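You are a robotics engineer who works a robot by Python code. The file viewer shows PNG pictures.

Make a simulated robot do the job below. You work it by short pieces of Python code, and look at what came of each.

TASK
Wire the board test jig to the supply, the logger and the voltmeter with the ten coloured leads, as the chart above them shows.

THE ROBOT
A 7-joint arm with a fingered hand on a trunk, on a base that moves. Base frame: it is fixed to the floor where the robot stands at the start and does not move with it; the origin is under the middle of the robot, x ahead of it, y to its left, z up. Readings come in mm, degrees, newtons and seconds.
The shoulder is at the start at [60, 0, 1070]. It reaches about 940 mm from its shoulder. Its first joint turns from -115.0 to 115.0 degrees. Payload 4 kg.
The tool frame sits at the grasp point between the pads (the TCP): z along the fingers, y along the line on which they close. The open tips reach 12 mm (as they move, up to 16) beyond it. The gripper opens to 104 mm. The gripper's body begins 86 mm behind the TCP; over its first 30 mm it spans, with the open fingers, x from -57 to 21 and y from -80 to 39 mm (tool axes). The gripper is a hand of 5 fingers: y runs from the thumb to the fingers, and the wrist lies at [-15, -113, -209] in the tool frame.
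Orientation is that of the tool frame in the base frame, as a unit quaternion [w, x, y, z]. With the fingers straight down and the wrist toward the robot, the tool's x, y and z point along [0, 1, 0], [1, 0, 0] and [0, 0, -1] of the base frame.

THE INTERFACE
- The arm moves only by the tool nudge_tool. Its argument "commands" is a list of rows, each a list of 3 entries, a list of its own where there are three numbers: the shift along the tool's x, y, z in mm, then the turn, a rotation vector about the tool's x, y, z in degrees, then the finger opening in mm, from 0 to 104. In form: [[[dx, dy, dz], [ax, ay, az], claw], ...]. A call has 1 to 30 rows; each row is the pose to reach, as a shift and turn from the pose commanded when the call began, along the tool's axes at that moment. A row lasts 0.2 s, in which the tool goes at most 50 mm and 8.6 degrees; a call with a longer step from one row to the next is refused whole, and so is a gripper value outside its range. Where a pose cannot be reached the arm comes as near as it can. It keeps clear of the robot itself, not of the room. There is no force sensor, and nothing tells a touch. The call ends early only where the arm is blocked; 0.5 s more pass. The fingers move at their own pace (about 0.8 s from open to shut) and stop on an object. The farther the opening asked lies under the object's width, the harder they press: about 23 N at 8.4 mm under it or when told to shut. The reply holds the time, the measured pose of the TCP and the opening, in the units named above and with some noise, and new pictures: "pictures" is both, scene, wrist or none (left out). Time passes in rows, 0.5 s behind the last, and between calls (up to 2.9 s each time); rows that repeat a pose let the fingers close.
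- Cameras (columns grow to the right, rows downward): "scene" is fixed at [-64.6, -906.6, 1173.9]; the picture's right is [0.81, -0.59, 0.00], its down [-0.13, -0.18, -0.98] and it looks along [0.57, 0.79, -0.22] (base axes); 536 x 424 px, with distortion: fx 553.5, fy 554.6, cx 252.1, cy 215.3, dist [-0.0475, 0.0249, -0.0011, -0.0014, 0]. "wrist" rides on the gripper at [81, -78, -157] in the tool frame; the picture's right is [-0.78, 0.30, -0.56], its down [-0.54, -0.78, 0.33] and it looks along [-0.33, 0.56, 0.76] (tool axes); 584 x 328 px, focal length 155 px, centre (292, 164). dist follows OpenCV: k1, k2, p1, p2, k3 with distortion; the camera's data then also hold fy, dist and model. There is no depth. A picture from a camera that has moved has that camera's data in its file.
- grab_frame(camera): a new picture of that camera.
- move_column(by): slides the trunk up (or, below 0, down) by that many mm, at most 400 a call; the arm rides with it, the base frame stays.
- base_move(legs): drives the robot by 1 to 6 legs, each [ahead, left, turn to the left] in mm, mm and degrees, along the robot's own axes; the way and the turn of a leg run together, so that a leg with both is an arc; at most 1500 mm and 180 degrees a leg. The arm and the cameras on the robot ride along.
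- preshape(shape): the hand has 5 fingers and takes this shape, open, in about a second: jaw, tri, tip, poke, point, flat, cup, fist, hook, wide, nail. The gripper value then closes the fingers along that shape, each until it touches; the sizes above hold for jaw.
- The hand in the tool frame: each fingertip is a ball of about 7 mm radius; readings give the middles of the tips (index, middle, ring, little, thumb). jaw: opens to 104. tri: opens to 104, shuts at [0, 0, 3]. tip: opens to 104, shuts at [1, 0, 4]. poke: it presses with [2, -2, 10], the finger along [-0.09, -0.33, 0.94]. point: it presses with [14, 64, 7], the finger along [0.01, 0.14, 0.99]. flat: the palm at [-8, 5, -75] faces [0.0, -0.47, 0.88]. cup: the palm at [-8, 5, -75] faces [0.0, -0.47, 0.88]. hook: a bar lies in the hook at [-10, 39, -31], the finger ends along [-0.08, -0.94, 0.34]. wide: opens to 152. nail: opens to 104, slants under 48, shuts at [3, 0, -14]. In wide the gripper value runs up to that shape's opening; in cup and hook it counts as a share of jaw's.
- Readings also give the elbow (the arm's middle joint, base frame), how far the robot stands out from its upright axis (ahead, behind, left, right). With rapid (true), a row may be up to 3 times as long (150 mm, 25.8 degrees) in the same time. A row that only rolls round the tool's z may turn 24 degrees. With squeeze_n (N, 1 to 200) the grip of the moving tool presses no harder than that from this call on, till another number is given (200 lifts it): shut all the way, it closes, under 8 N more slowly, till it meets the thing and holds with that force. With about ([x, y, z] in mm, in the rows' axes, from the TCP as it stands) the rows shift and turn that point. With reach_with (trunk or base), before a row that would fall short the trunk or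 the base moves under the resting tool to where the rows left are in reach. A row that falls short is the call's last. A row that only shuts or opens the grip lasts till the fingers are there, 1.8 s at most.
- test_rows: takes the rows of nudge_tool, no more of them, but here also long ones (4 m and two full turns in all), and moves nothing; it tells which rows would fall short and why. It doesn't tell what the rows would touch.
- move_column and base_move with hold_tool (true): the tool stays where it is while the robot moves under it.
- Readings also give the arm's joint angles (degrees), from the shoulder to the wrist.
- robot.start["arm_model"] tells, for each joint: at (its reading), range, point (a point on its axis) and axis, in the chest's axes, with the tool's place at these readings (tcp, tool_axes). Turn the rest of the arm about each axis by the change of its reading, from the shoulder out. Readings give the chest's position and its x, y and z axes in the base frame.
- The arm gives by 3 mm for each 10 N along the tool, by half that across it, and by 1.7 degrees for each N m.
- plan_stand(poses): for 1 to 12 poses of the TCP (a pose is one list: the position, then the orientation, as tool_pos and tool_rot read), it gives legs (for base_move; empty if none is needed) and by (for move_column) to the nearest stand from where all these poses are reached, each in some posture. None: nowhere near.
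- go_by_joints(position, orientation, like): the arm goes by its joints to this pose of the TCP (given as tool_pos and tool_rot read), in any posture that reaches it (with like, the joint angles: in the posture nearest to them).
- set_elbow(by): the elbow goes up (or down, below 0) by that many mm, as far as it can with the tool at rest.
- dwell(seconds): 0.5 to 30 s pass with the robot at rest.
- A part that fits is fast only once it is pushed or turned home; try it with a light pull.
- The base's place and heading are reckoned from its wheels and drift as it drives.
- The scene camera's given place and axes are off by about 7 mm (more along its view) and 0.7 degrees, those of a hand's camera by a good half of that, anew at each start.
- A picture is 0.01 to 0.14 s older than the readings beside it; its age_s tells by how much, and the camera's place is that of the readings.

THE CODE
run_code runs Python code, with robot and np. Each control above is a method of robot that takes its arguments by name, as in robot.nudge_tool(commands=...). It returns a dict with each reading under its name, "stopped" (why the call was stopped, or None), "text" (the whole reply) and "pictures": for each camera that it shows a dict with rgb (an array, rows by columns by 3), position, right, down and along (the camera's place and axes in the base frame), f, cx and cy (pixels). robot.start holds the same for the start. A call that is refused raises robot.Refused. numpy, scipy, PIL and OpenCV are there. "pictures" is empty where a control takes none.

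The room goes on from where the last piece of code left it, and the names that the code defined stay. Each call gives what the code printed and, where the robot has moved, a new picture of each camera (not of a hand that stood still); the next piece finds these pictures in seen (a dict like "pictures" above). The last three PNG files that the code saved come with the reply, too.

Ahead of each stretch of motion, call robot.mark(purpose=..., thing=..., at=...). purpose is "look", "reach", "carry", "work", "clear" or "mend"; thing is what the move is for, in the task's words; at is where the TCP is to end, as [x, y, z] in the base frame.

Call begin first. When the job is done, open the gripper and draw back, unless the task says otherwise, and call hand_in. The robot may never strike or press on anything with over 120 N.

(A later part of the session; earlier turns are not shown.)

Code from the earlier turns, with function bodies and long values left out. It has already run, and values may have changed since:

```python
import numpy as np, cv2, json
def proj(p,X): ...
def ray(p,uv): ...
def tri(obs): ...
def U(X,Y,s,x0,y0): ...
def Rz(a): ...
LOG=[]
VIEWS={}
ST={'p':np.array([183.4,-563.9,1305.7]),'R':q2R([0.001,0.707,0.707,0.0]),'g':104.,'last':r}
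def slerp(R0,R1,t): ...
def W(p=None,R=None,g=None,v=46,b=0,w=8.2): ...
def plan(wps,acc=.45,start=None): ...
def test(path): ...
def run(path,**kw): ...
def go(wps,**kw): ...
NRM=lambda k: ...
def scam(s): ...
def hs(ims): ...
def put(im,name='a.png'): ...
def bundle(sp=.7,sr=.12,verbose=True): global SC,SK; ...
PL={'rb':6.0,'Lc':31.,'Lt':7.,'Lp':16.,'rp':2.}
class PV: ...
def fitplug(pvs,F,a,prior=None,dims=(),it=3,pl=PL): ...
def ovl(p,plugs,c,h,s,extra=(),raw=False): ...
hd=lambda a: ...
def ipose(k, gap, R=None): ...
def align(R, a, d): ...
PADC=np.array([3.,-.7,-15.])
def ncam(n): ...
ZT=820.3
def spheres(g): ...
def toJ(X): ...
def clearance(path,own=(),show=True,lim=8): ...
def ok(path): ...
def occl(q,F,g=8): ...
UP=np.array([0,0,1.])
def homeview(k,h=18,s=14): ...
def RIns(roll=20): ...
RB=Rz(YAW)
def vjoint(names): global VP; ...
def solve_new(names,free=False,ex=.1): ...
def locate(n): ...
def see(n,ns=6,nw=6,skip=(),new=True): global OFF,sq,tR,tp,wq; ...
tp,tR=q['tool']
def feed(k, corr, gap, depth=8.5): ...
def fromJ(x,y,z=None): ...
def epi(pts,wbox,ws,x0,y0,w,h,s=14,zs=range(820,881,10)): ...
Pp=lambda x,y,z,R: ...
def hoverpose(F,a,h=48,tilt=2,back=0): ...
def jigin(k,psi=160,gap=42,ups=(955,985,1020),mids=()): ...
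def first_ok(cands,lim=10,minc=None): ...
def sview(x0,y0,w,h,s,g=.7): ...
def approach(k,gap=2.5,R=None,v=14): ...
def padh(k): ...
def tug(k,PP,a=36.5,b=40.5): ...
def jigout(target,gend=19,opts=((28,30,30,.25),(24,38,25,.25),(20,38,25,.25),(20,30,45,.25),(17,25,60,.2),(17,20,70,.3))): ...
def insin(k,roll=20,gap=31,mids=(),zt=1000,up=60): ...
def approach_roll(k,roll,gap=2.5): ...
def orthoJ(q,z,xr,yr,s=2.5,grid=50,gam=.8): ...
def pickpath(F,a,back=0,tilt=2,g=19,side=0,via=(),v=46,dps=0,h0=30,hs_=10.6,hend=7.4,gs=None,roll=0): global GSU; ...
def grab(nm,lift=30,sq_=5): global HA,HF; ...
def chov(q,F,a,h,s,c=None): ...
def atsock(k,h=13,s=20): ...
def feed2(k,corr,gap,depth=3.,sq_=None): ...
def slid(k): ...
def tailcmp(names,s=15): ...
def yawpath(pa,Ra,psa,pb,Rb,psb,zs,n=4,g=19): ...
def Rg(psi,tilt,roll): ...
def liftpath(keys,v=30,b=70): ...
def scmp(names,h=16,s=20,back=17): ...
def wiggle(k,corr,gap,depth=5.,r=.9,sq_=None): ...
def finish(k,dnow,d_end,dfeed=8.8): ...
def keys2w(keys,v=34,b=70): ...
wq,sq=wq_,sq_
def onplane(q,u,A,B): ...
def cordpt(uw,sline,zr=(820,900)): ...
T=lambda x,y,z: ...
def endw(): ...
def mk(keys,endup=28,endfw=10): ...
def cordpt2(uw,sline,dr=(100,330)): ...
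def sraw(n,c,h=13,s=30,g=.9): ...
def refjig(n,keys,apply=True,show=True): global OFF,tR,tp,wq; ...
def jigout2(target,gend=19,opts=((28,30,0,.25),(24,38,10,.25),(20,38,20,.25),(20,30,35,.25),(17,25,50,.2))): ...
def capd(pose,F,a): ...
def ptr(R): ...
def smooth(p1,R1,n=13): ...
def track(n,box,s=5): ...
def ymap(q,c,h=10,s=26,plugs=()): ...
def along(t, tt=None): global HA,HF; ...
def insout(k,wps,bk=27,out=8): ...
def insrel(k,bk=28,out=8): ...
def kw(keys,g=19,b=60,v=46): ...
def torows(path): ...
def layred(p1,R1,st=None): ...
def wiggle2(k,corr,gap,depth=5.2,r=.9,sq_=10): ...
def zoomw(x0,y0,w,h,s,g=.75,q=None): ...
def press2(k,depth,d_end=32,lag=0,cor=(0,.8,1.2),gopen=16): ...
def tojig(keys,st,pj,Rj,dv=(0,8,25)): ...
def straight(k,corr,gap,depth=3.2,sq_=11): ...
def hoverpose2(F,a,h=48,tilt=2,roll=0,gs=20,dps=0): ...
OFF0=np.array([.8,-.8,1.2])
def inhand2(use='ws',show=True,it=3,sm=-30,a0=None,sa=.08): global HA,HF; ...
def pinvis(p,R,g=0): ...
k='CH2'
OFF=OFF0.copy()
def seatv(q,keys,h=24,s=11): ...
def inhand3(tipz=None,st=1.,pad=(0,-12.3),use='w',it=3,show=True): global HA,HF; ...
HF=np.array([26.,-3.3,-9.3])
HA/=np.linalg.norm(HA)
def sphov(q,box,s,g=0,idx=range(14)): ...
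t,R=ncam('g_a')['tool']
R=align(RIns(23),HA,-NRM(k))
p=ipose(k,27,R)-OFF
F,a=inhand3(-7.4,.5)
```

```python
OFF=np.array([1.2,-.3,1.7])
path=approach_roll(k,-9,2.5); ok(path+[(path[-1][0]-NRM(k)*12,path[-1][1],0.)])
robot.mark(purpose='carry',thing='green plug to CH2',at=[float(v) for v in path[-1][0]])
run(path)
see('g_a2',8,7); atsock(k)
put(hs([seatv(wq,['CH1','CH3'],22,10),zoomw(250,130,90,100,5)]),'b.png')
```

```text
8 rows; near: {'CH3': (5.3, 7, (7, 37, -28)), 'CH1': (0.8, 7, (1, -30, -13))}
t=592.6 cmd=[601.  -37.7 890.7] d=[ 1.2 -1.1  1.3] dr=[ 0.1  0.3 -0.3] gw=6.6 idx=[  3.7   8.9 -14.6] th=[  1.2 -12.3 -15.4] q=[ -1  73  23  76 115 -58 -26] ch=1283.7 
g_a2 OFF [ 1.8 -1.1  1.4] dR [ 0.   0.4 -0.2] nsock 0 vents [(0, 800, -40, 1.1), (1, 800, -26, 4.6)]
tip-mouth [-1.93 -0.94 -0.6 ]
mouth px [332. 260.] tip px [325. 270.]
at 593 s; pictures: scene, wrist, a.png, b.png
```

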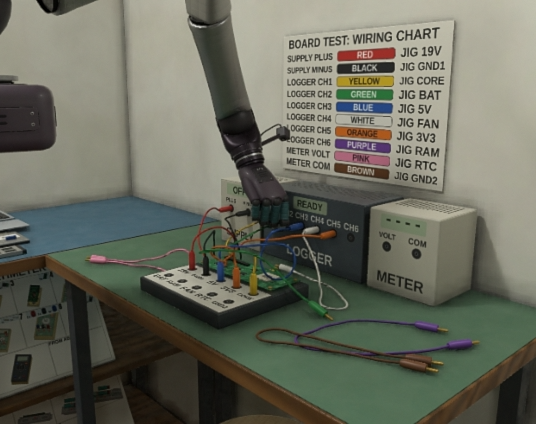

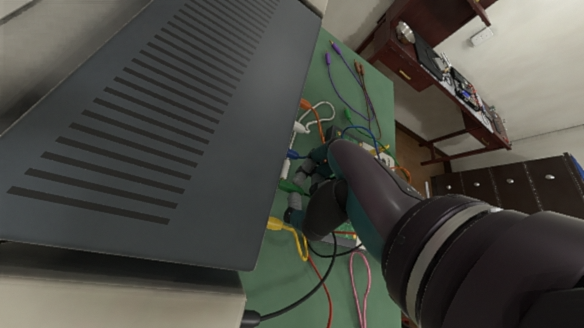

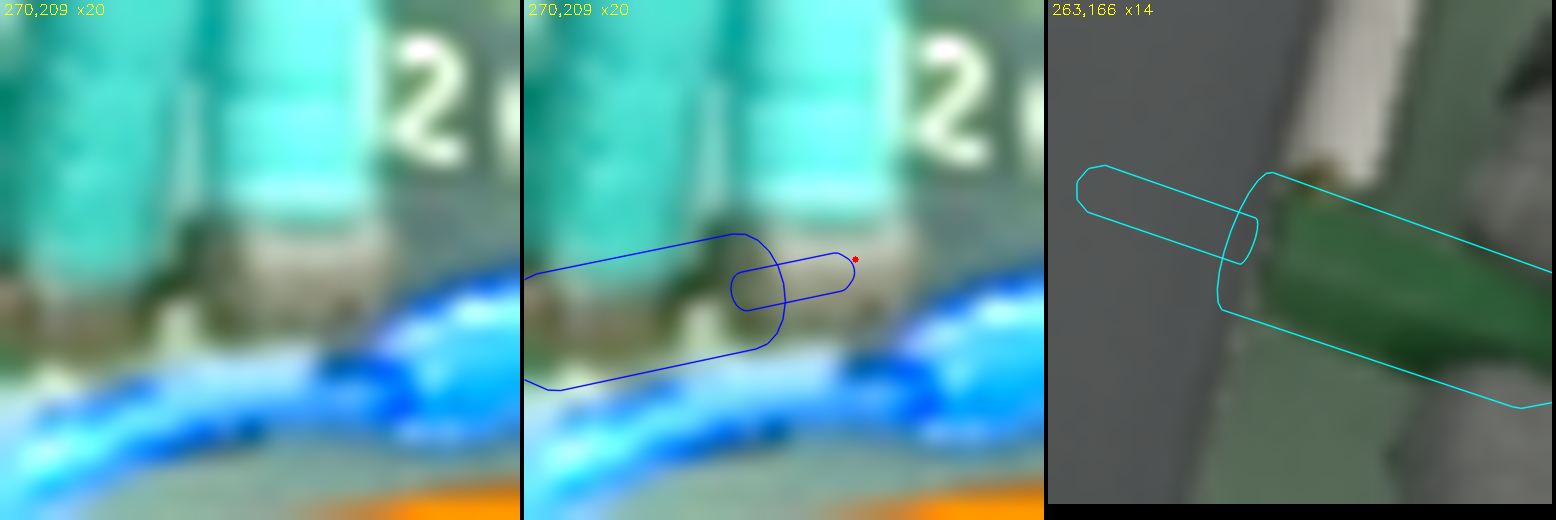

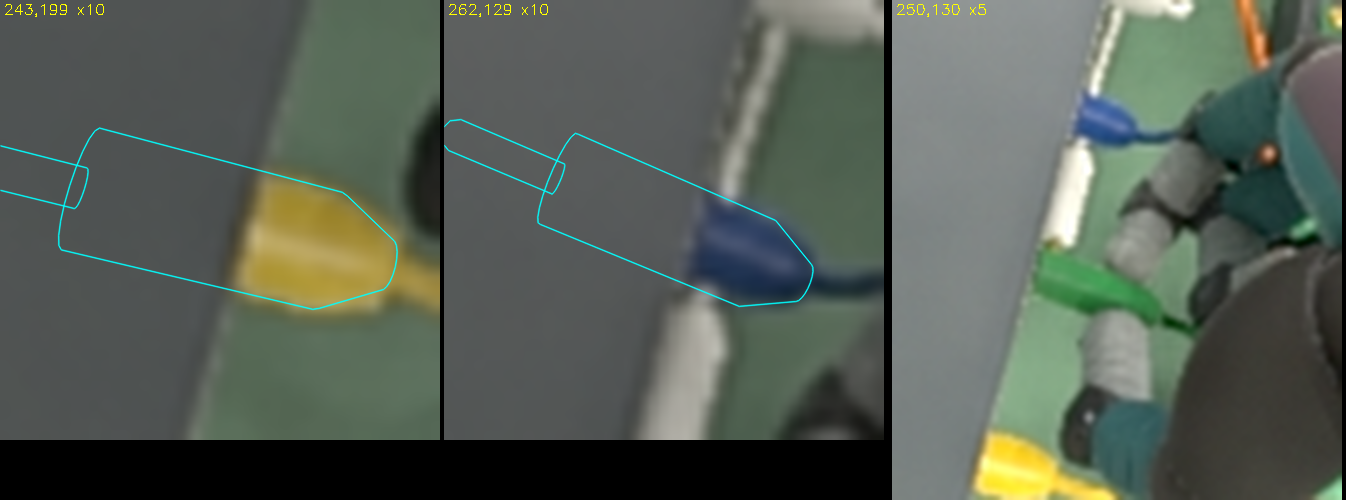

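```python
straight(k,(0,1.0,.5),1.9,4.)
see('g_i',6,7); atsock(k)
put(tailcmp(['g_a2','g_i']),'b.png')
put(zoomw(250,130,90,100,7),'c.png')
```

```text
t=594.0 cmd=[606.8 -36.1 891.2] d=[ 2.8 -0.6  0.2] dr=[ 0.1  0.3 -0.3] gw=6.4 idx=[  3.7   8.9 -14.6] th=[  2.2 -12.8 -14.5] q=[ -1  73  24  74 115 -58 -27] ch=1283.7 
g_i OFF [ 2.2 -0.6  1.1] dR [ 0.1  0.3 -0.2] nsock 0 vents [(0, 800, -40, 1.5), (1, 800, -24, 4.7)]
tip-mouth [ 4.43  0.42 -0.29]
mouth px [332. 260.] tip px [359. 255.]
at 594 s; pictures: scene, wrist, a.png, b.png, c.png
```

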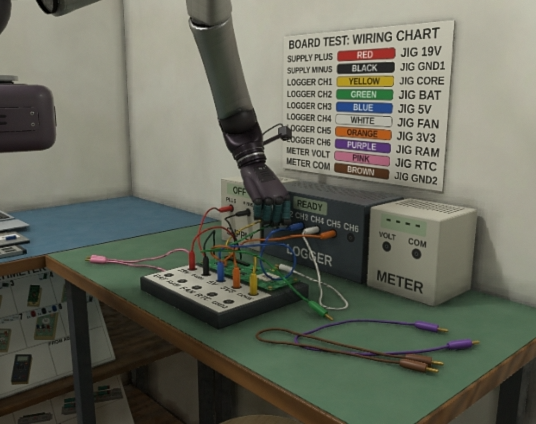

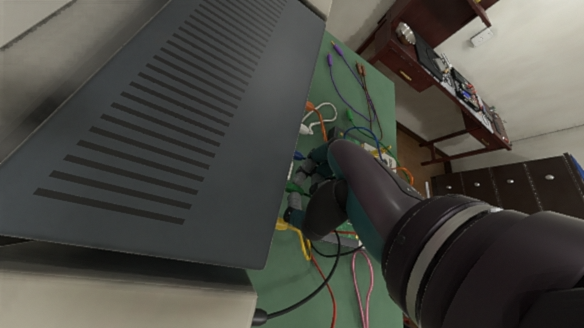

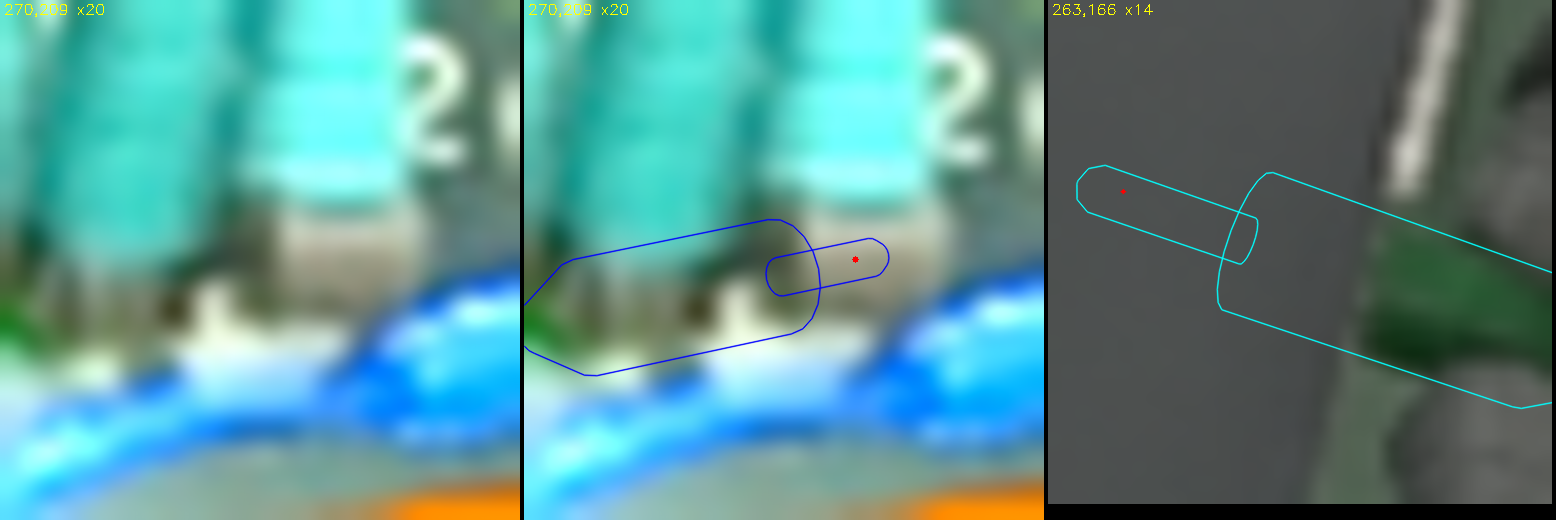

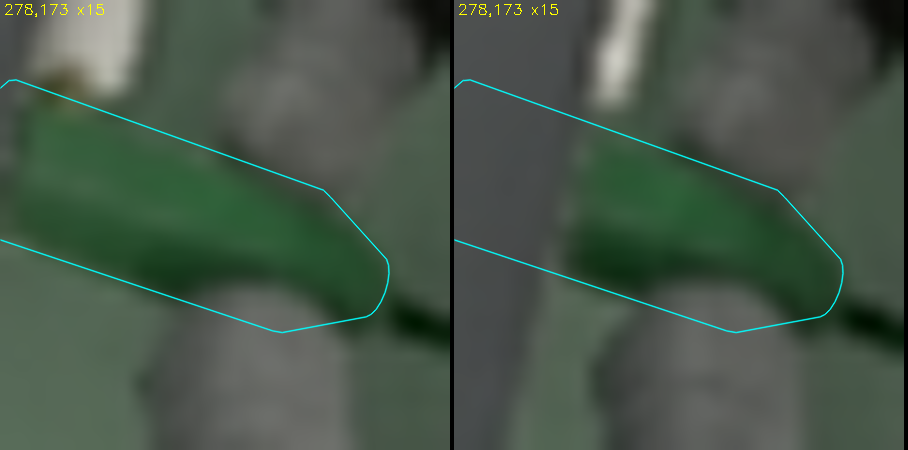

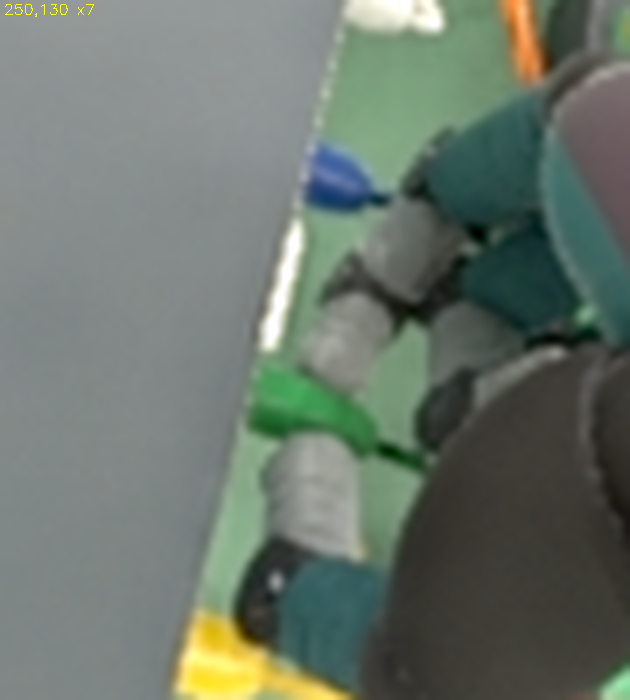

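```python
def press3(k,depth,R2,d_end=32,lag=0,cor=(0,.8,1.2),gopen=16):
    n=NRM(k); R=ST['R']; p0=ST['p']+n*lag; Fh=15-depth; cor=RB@np.array(cor,float)
    P=lambda d,Rr=R2:p0+R@HF-Rr@PADC+n*(d-Fh)+cor*np.clip((42-d)/8,0,1)
    d0=Fh+41.5; dn=Fh+(HF-PADC)@HA; Rm=slerp(R,R2,.45)
    rows=[(p0,R,gopen),(P(dn+(d0-dn)*.45,Rm),Rm,gopen),(P(d0),R2,gopen),(P(d0),R2,0.)]
    n_=int(np.ceil((d0-d_end)/3.2))
    rows+=[(P(d),R2,0.) for d in np.linspace(d0,d_end,n_+1)[1:]]
    robot.mark(purpose='work',thing='plug into %s, press home'%k,at=[float(v) for v in P(37)])
    run(rows,squeeze_n=20); print('padh',padh(k), np.round(toJ(LOG[-1]['p']+LOG[-1]['R']@PADC)-toJ(SK[k]),1)); return P
run([(ST['p']-NRM(k)*3.2+RB@[0,-.2,.2],ST['R'],0.)]*2)
see('g_i2',4,7); print('tip-mouth',(RB.T@(tp+tR@(HF+15*HA)-SK[k]-.7*NRM(k))).round(2))
put(tailcmp(['g_i','g_i2']),'b.png')
put(zoomw(250,130,90,100,7),'c.png')
```

```text
t=594.6 cmd=[610.  -35.9 891.4] d=[ 0.  -0.6  0.6] dr=[ 0.   0.3 -0.3] gw=6.4 idx=[  3.7   8.9 -14.6] th=[  1.3 -11.8 -15.7] q=[ -1  74  24  74 115 -59 -28] ch=1283.7 
g_i2 OFF [ 1.  -1.1  1. ] dR [ 0.   0.3 -0.1] nsock 0 vents [(0, 800, -40, 1.7), (1, 800, -24, 4.6)]
tip-mouth [ 6.39 -0.12 -0.18]
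at 595 s; pictures: scene, wrist, b.png, c.png
```

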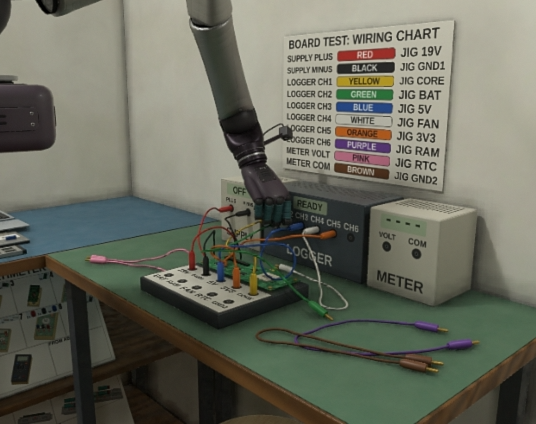

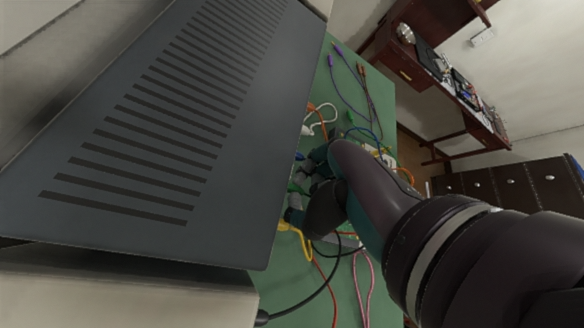

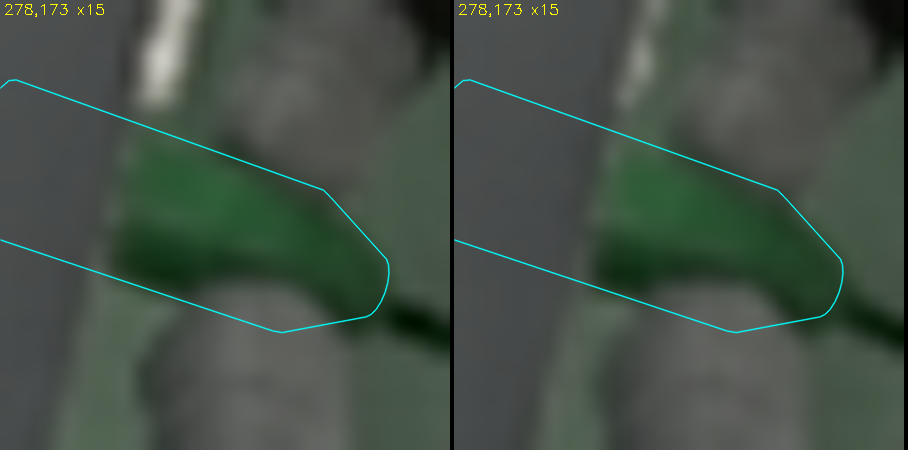

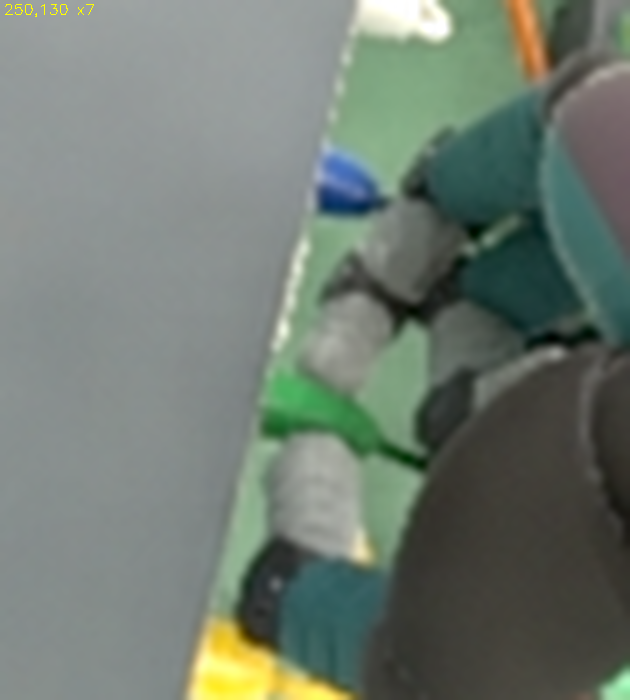

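```python
R2=align(RIns(-8),np.array([.993,0,.12]),-NRM(k))
PP=press3(k,6.3,R2,32,lag=1.0)
see('g_p',6,7)
put(hs([homeview(k),zoomw(250,130,90,100,6)]),'a.png')
```

```text
t=598.2 cmd=[609.1 -36.5 890. ] d=[ 2.1 -1.3  0.4] dr=[ 0.   0.6 -0.1] gw=0.0 idx=[  3.3   2.8 -13.7] th=[  1.7  -7.7 -14.7] q=[ -1  73  23  77 110 -55 -30] ch=1283.7 
padh 31.8 [-32.5   0.5   0.6]
g_p OFF [ 2.1 -0.3  2. ] dR [ 0.2  0.6 -0.1] nsock 0 vents [(0, 800, -108, 6.0), (1, 800, -25, 5.0)]
at 598 s; pictures: scene, wrist, a.png
```

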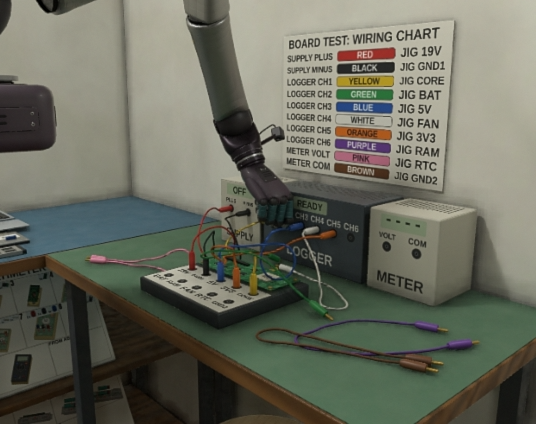

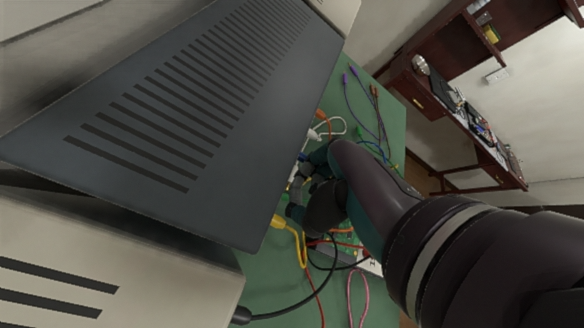

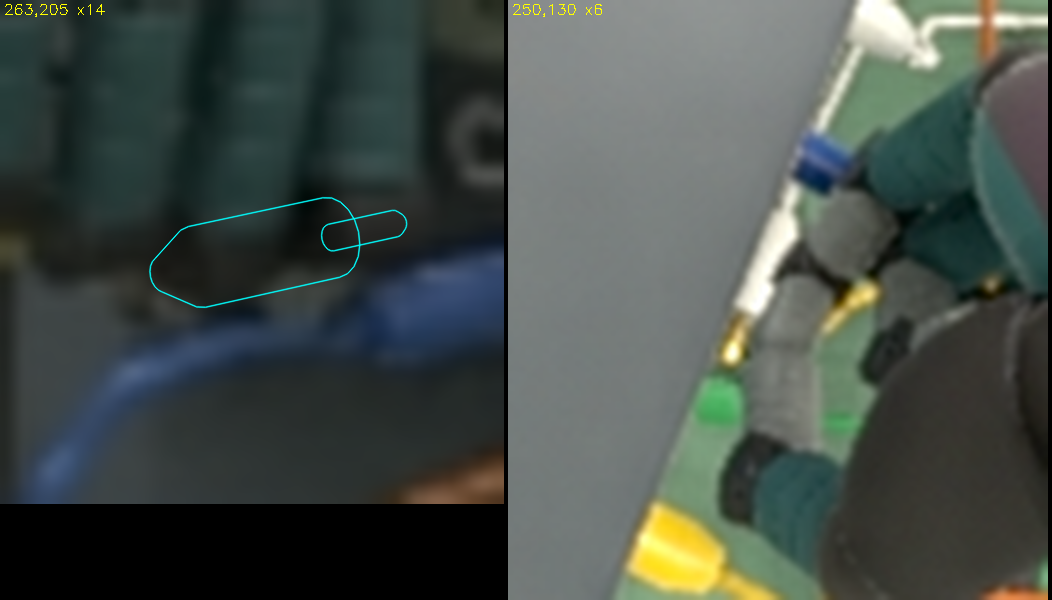

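```python
put(sview(200,195,130,110,9),'a.png')
put(zoomw(255,140,130,120,8),'b.png')
sq0=scam(VIEWS['g_i2'][0]); im=cv2.resize((255*(np.clip(sq0['rgbf'][195:305,200:330],0,255)/255)**.7).astype(np.uint8),None,fx=9,fy=9,interpolation=cv2.INTER_LANCZOS4); put(im,'c.png')
```

```text
at 598 s; pictures: a.png, b.png, c.png
```

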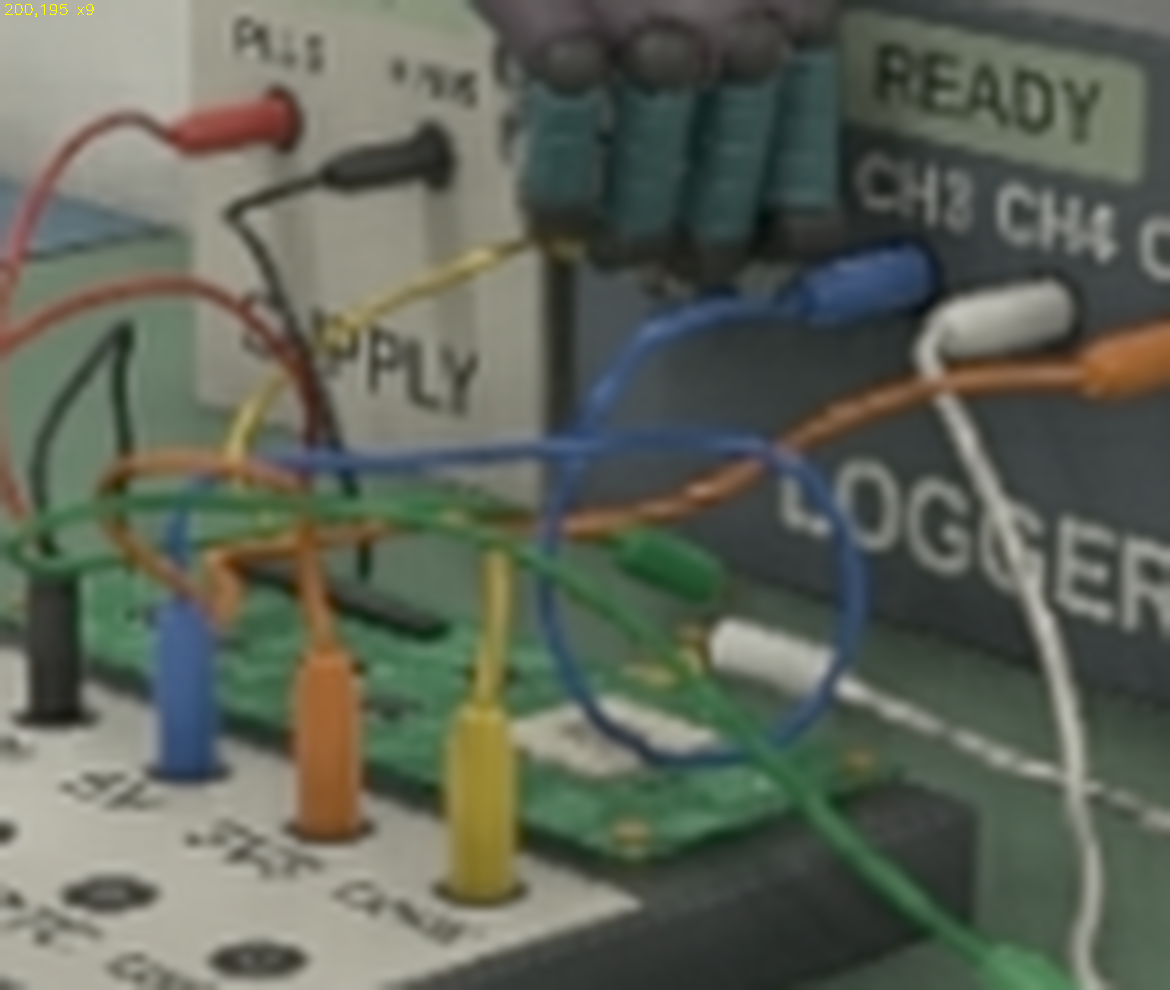

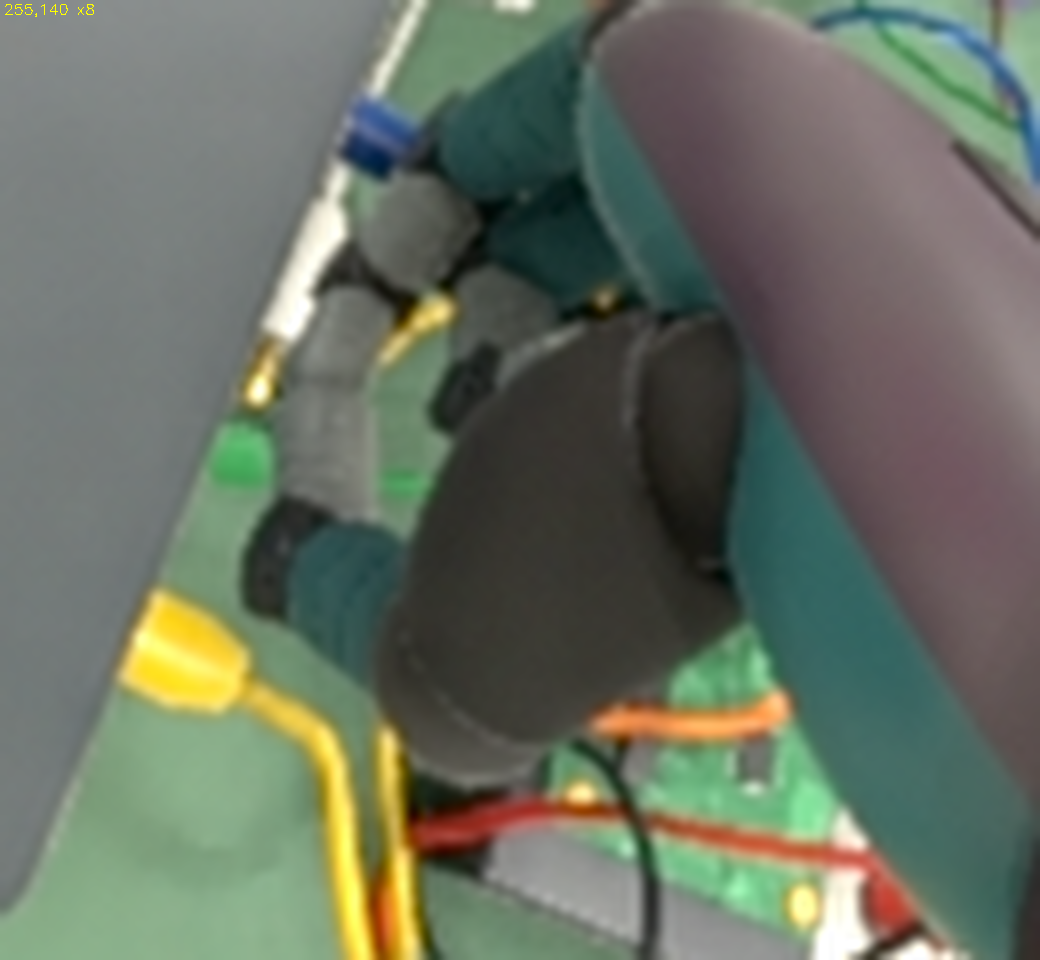

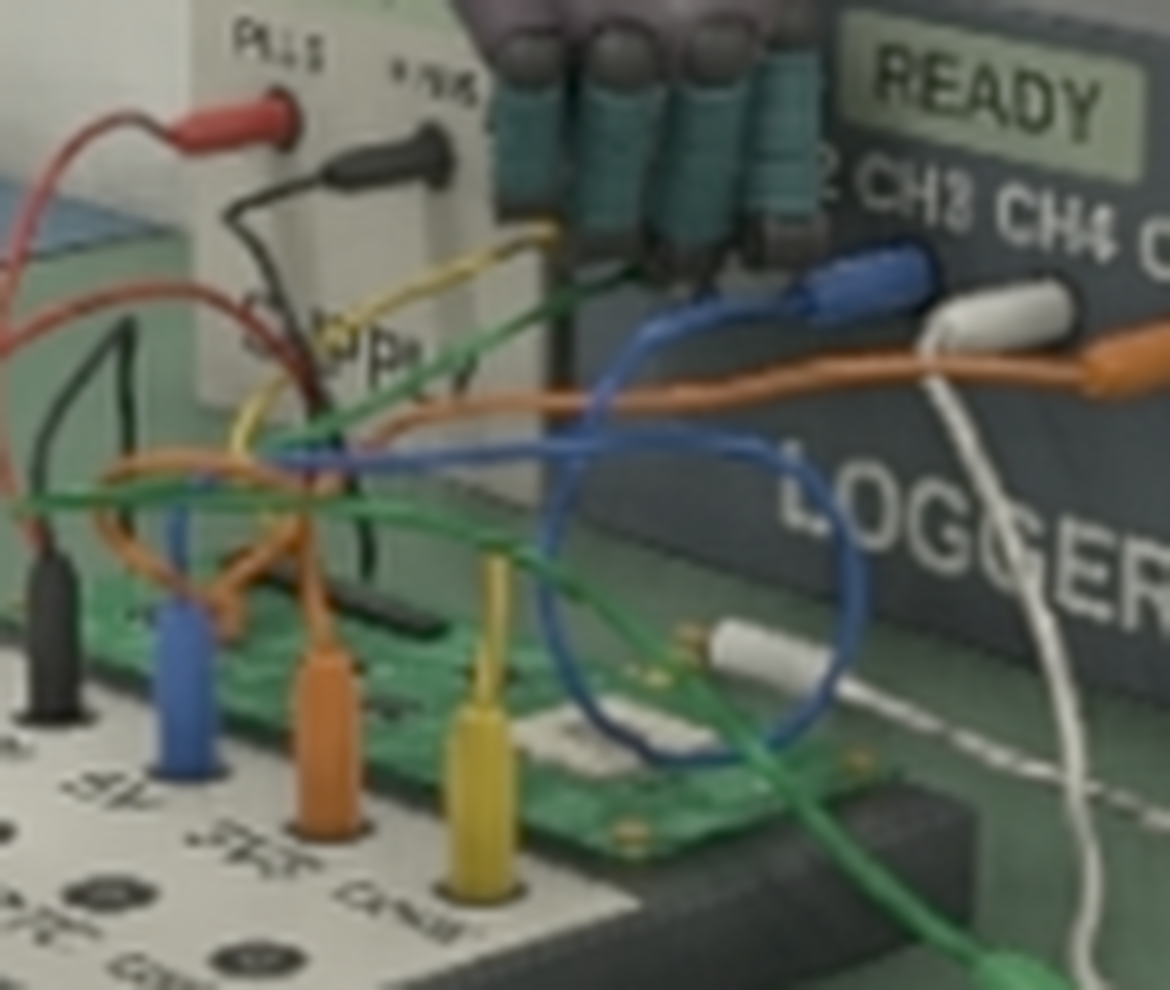

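```python
def planeax(qa,pa,qb,pb):
    # axis from two picture lines; returns a point (on the ray of pb[0]) and the direction from pb[1] to pb[0]
    n1=np.cross(ray(qa,pa[0]),ray(qa,pa[1])); out=[]
    for uv in pb:
        d=ray(qb,uv); t=((qa['position']-qb['position'])@n1)/(d@n1); out.append(qb['position']+t*d)
    return out
pw=[U(215,452,8,255,140),U(420,487,8,255,140)]; ps=[U(715,585,9,200,195),U(615,540,9,200,195),U(450,505,9,200,195)]
o=planeax(wq,pw,sq,ps); print([toJ(x).round(0) for x in o], np.linalg.norm(o[0]-o[1]))
put(sview(280,280,80,60,14),'a.png')
put(zoomw(320,90,110,90,10),'b.png')
```

```text
[array([208.,  67., -21.]), array([168.,  59.,  -0.]), array([106.,  44.,  23.])] 45.53266047857706
at 598 s; pictures: a.png, b.png
```

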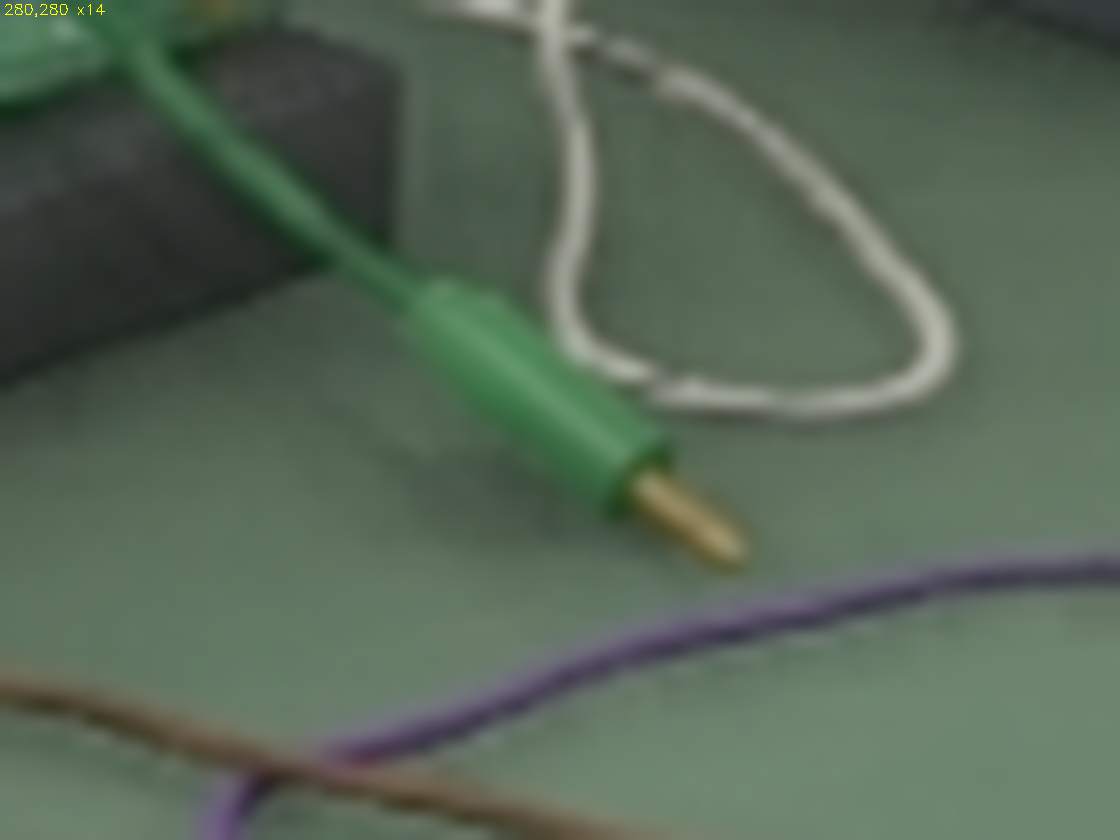

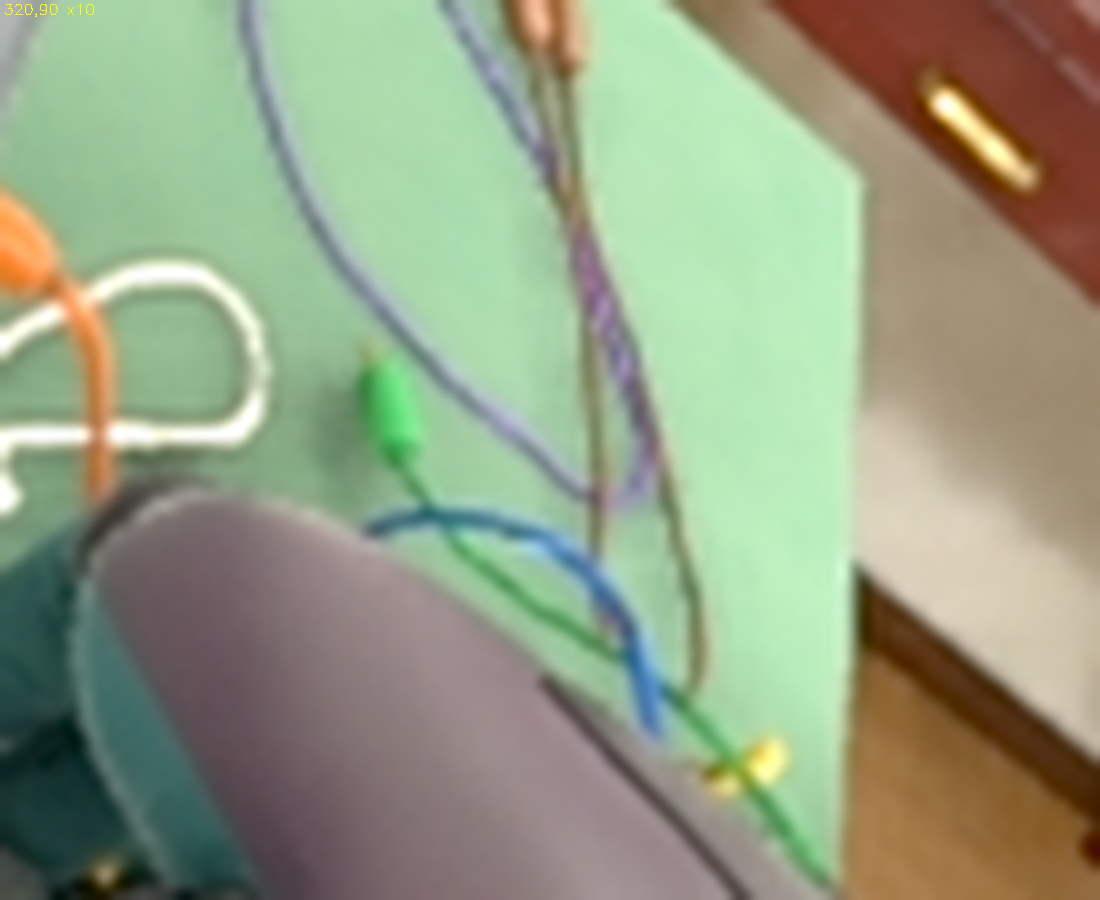

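```python
T,e=tri([(sq,U(745,555,14,280,280)),(wq,U(368,340,10,320,90))]); B,e2=tri([(sq,U(425,300,14,280,280)),(wq,U(400,462,10,320,90))])
print(toJ(T).round(1),toJ(B).round(1),np.linalg.norm(T-B),np.round(e,1),np.round(e2,1))
a2=(T-B)/np.linalg.norm(T-B); F2=T-15*a2
def fitfree(F,a,ztip=ZT+2.2,sz=.4,use='ws',g=None):
    g=ST['g'] if g is None else g
    pv=([PV(wq,F,a,occl(wq,F,g))] if 'w' in use else [])+([PV(sq,F,a,occl(sq,F,g))] if 's' in use else [])
    o=fitplug(pv,F,a,lambda F_,a_:np.array([((F_+13*a_)[2]-ztip)/sz]),it=3)
    print('F',toJ(o[0]).round(1),'hd',round(hd(o[1]),1),'pitch',np.degrees(np.arcsin(o[1][2])).round(1),o[3],o[4]); return o[:2]
F2,a2=fitfree(F2,a2)
put(hs([ovl(wq,[(F2,a2)],F2-8*a2,14,18),ovl(sq,[(F2,a2)],F2-8*a2,20,13)]))
def Rax(a,dpitch=0,roll=0,dps=0): return Rg(hd(a)+dps,np.degrees(np.arcsin(a[2]))+dpitch,roll)
Rh=Rax(a2,9,-3); ph=F2-24*a2-Rh@np.array([3,0,-12.])-OFF0
print(ptr(Rh),toJ(ph).round()); clearance([(ph,Rh,19.)],lim=25)
print(test([(ph+UP*40,Rh,19.),(ph,Rh,19.)]))
```

```text
[  61.6 -206.   -24.1] [  58.4 -157.6   -7.5] 51.28573921477111 [[ 0.4 -0.1]
 [ 0.   0.3]] [[-0.6  0.1]
 [-0.1 -0.4]]
F [  60.4 -191.2  -18.8] hd -78.3 pitch -21.0 [0.67 0.79 0.31 0.7  0.41] [4.9, 11.9]
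(-78, -12, -3) [  57. -163.  -22.]
1 rows; near: {'bench': (10.1, 0, (1, -35, -13)), 'jig': (23.8, 0, (-30, 30, -34)), 'board': (23.1, 0, (-49, 24, -44))}
every row is in reach
fingertips at the last pose, as now bent (base frame): [[500.0, -285.0, 837.0], [503.0, -282.0, 883.0], [503.0, -267.0, 892.0], [501.0, -257.0, 901.0], [509.0, -282.0, 839.0]]
at 598 s; pictures: scene, wrist, a.png
```

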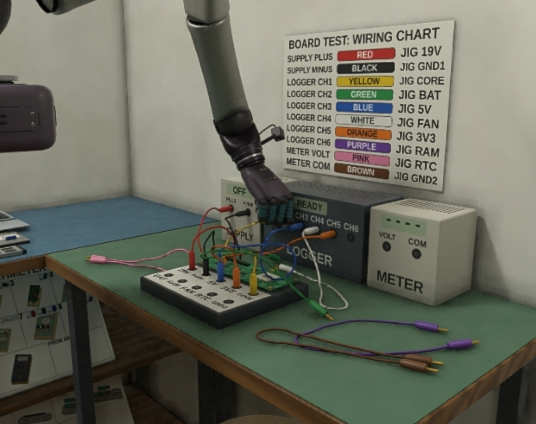

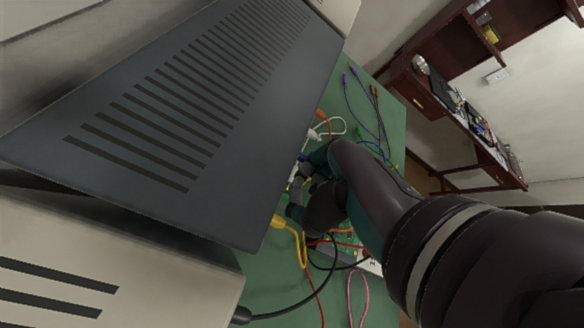

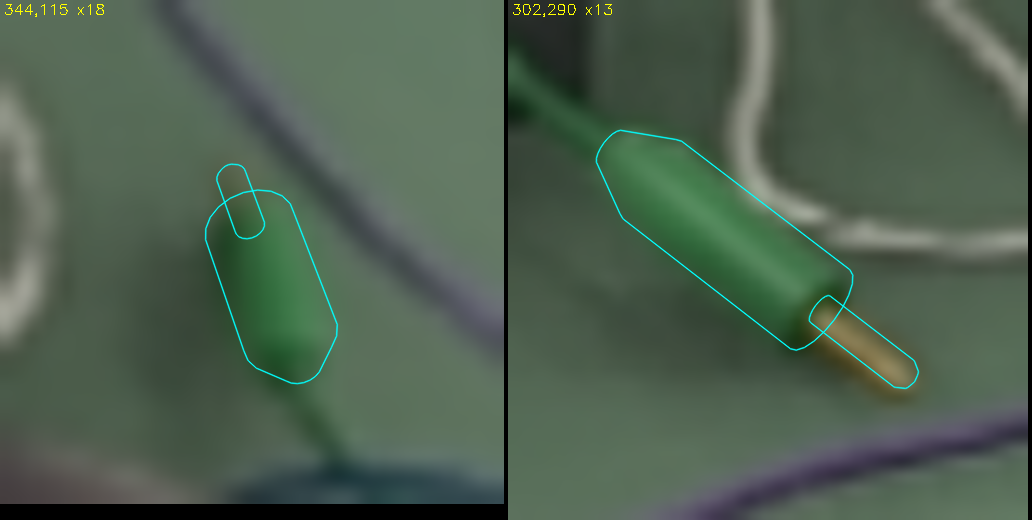

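```python
OFF=OFF0.copy()
PC=np.array([3,0,-12.])
hov=ph+UP*40
w=[W(ST['p']+NRM(k)*26+UP*8,None,8,v=18,b=14)]+kw([((135,25,985),(-8,2,-5)),((78,-140,965),(-66,-10,-3))],19,b=70,v=40)+[W(hov,Rh,19,v=25)]
path=plan(w); ok(path); clearance(path,lim=12)
robot.mark(purpose='mend',thing='green lead: take its other plug after the first fell out of CH2',at=[float(v) for v in ph])
run(path,squeeze_n=200)
see('g2h',6,7)
F2,a2=fitfree(F2,a2)
put(hs([ovl(wq,[(F2,a2)],F2-8*a2,24,11),ovl(sq,[(F2,a2)],F2-8*a2,20,13)]))
put(sview(200,195,130,110,9),'b.png')
```

```text
15 rows; near: {'CH3': (3.4, 0, (7, 37, -28)), 'CH1': (4.8, 0, (1, -30, -13))}
t=602.5 cmd=[ 502.  -277.5  863.6] d=[ 0.5 -0.5  2.3] dr=[-0.1  0.5  0. ] gw=18.8 idx=[  3.3  17.1 -13.7] th=[  2.3 -17.1 -15. ] q=[ 32  84  27  58 144 -82 -16] ch=1285.7 
g2h OFF [ 0.5 -0.9  1.9] dR [-0.1  0.5  0.1] nsock 0 vents []
F [  58.8 -191.2  -18.6] hd -81.2 pitch -22.0 [0.21 0.29 0.24 0.28 0.35] [5.5, 10.1]
at 603 s; pictures: scene, wrist, a.png, b.png
```

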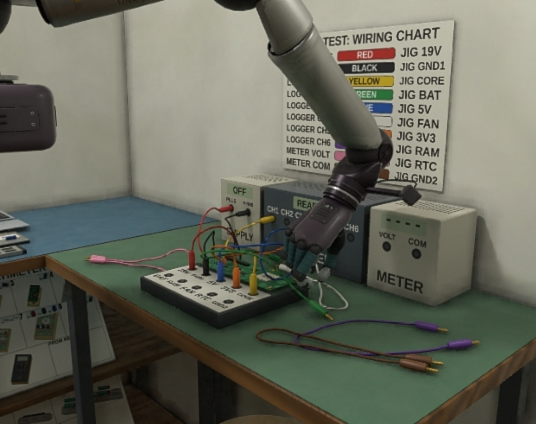

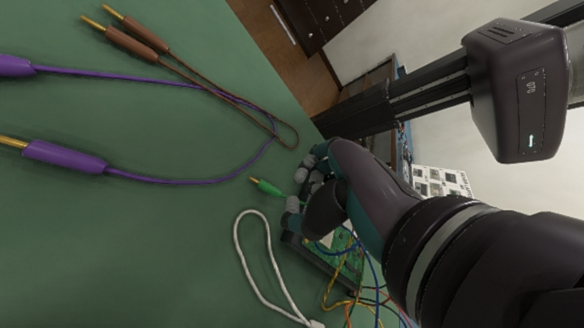

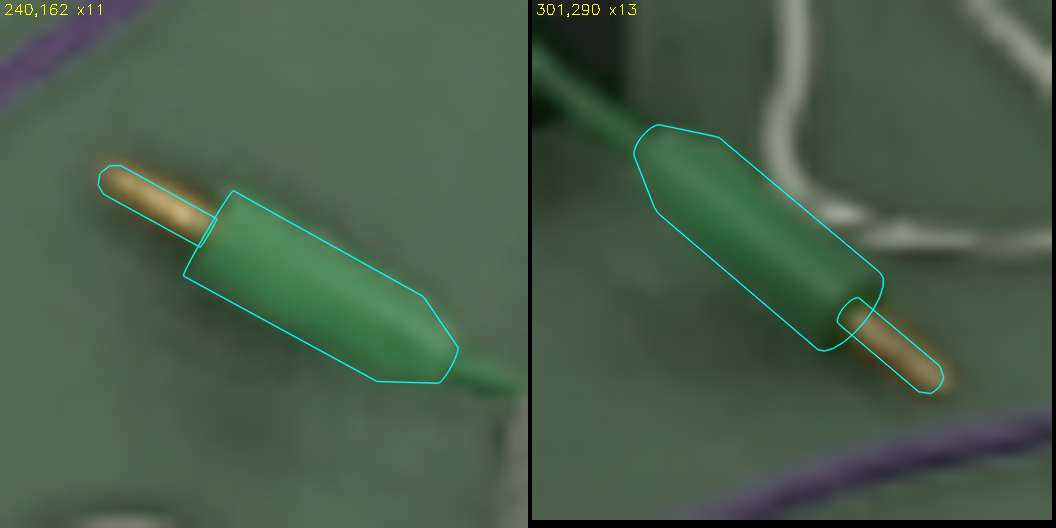

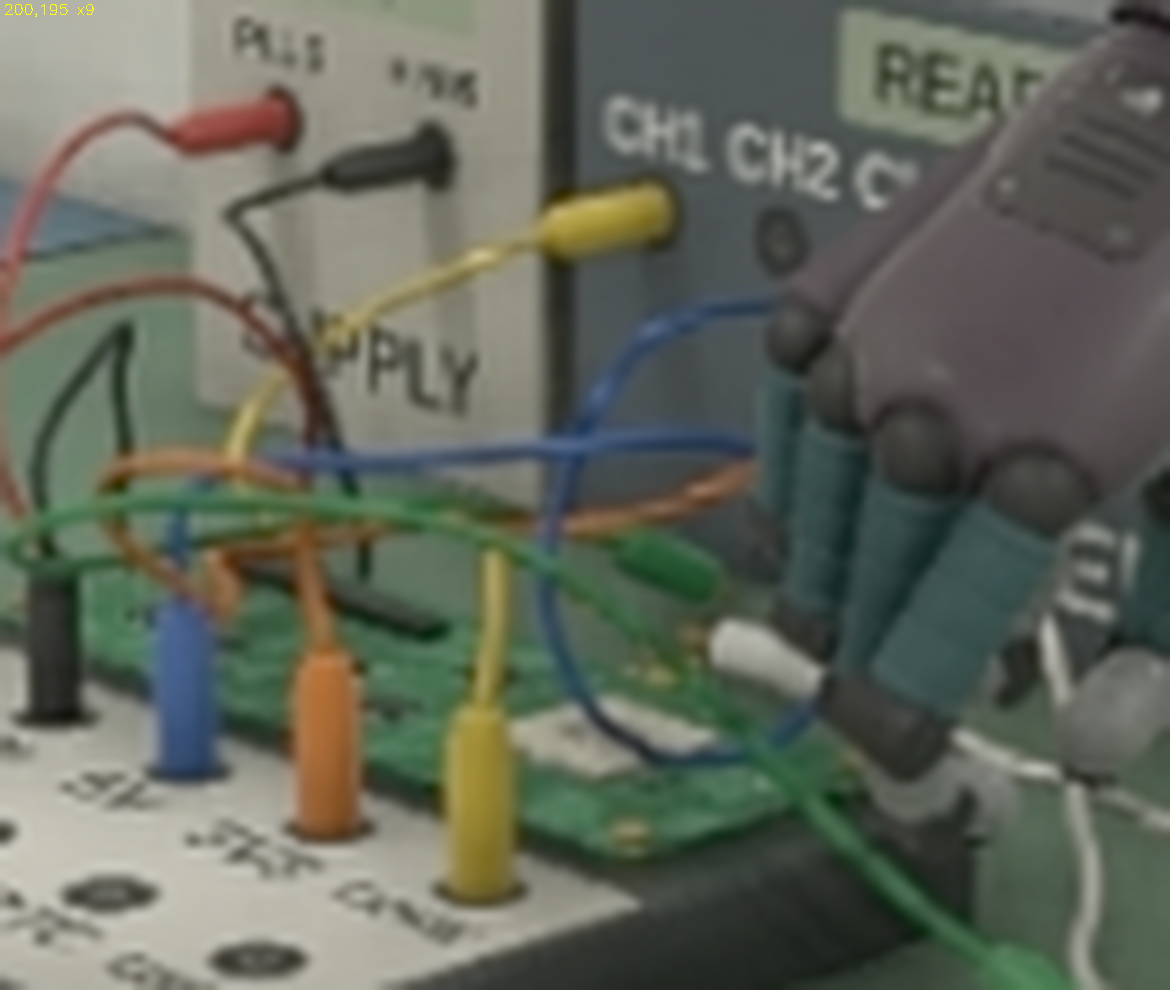

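```python
Rh=Rax(a2,8,-3,2); ph=F2-24*a2-Rh@np.array([3,0,-13.3])-OFF
robot.mark(purpose='reach',thing='green plug',at=[float(v) for v in ph])
path=plan([W(ph+UP*8,Rh,19,v=14,b=2),W(ph,Rh,19,v=5)]); clearance(path); run(path)
GSU=24; grab('g2g',lift=28)
HF=np.array([27,0,-10.]); HA=np.array([.99,0,.14])
F,a=inhand2(a0=HA.copy())
```

```text
5 rows; near: {}
t=604.1 cmd=[ 501.8 -276.9  822.4] d=[-0.5 -0.9  0.4] dr=[-0.   0.3 -0.2] gw=18.8 idx=[  3.3  17.1 -13.7] th=[  2.3 -17.1 -15. ] q=[ 33  91  31  52 141 -83 -18] ch=1282.7 
t=605.8 cmd=[ 501.8 -276.9  822.4] d=[-0.5 -1.   0.4] dr=[-0.   0.3 -0.2] gw=7.9 idx=[  4.1  10.4 -13.7] th=[  3.2 -12.8 -15.3] q=[ 33  91  31  52 141 -83 -18] ch=1282.7 
t=607.1 cmd=[ 501.8 -276.9  850.4] d=[-0.3  0.7  1.1] dr=[-0.   0.3 -0.2] gw=7.9 idx=[  4.1  10.4 -13.7] th=[  3.2 -12.8 -15.3] q=[ 34  87  31  55 141 -84 -16] ch=1282.7 
g2g OFF [ 0.5 -0.5  1.1] dR [-0.2  0.3 -0.1] nsock 0 vents []
HF [ 28.06  -0.9  -11.07] HA [ 0.98 -0.01  0.18] tip [42.82 -1.1  -8.4 ] at pads [  3.    -0.56 -15.61] sd [0.2  0.25 0.28 0.31 0.45] [7.8, 8.9]
at 607 s; pictures: scene, wrist, a.png
```

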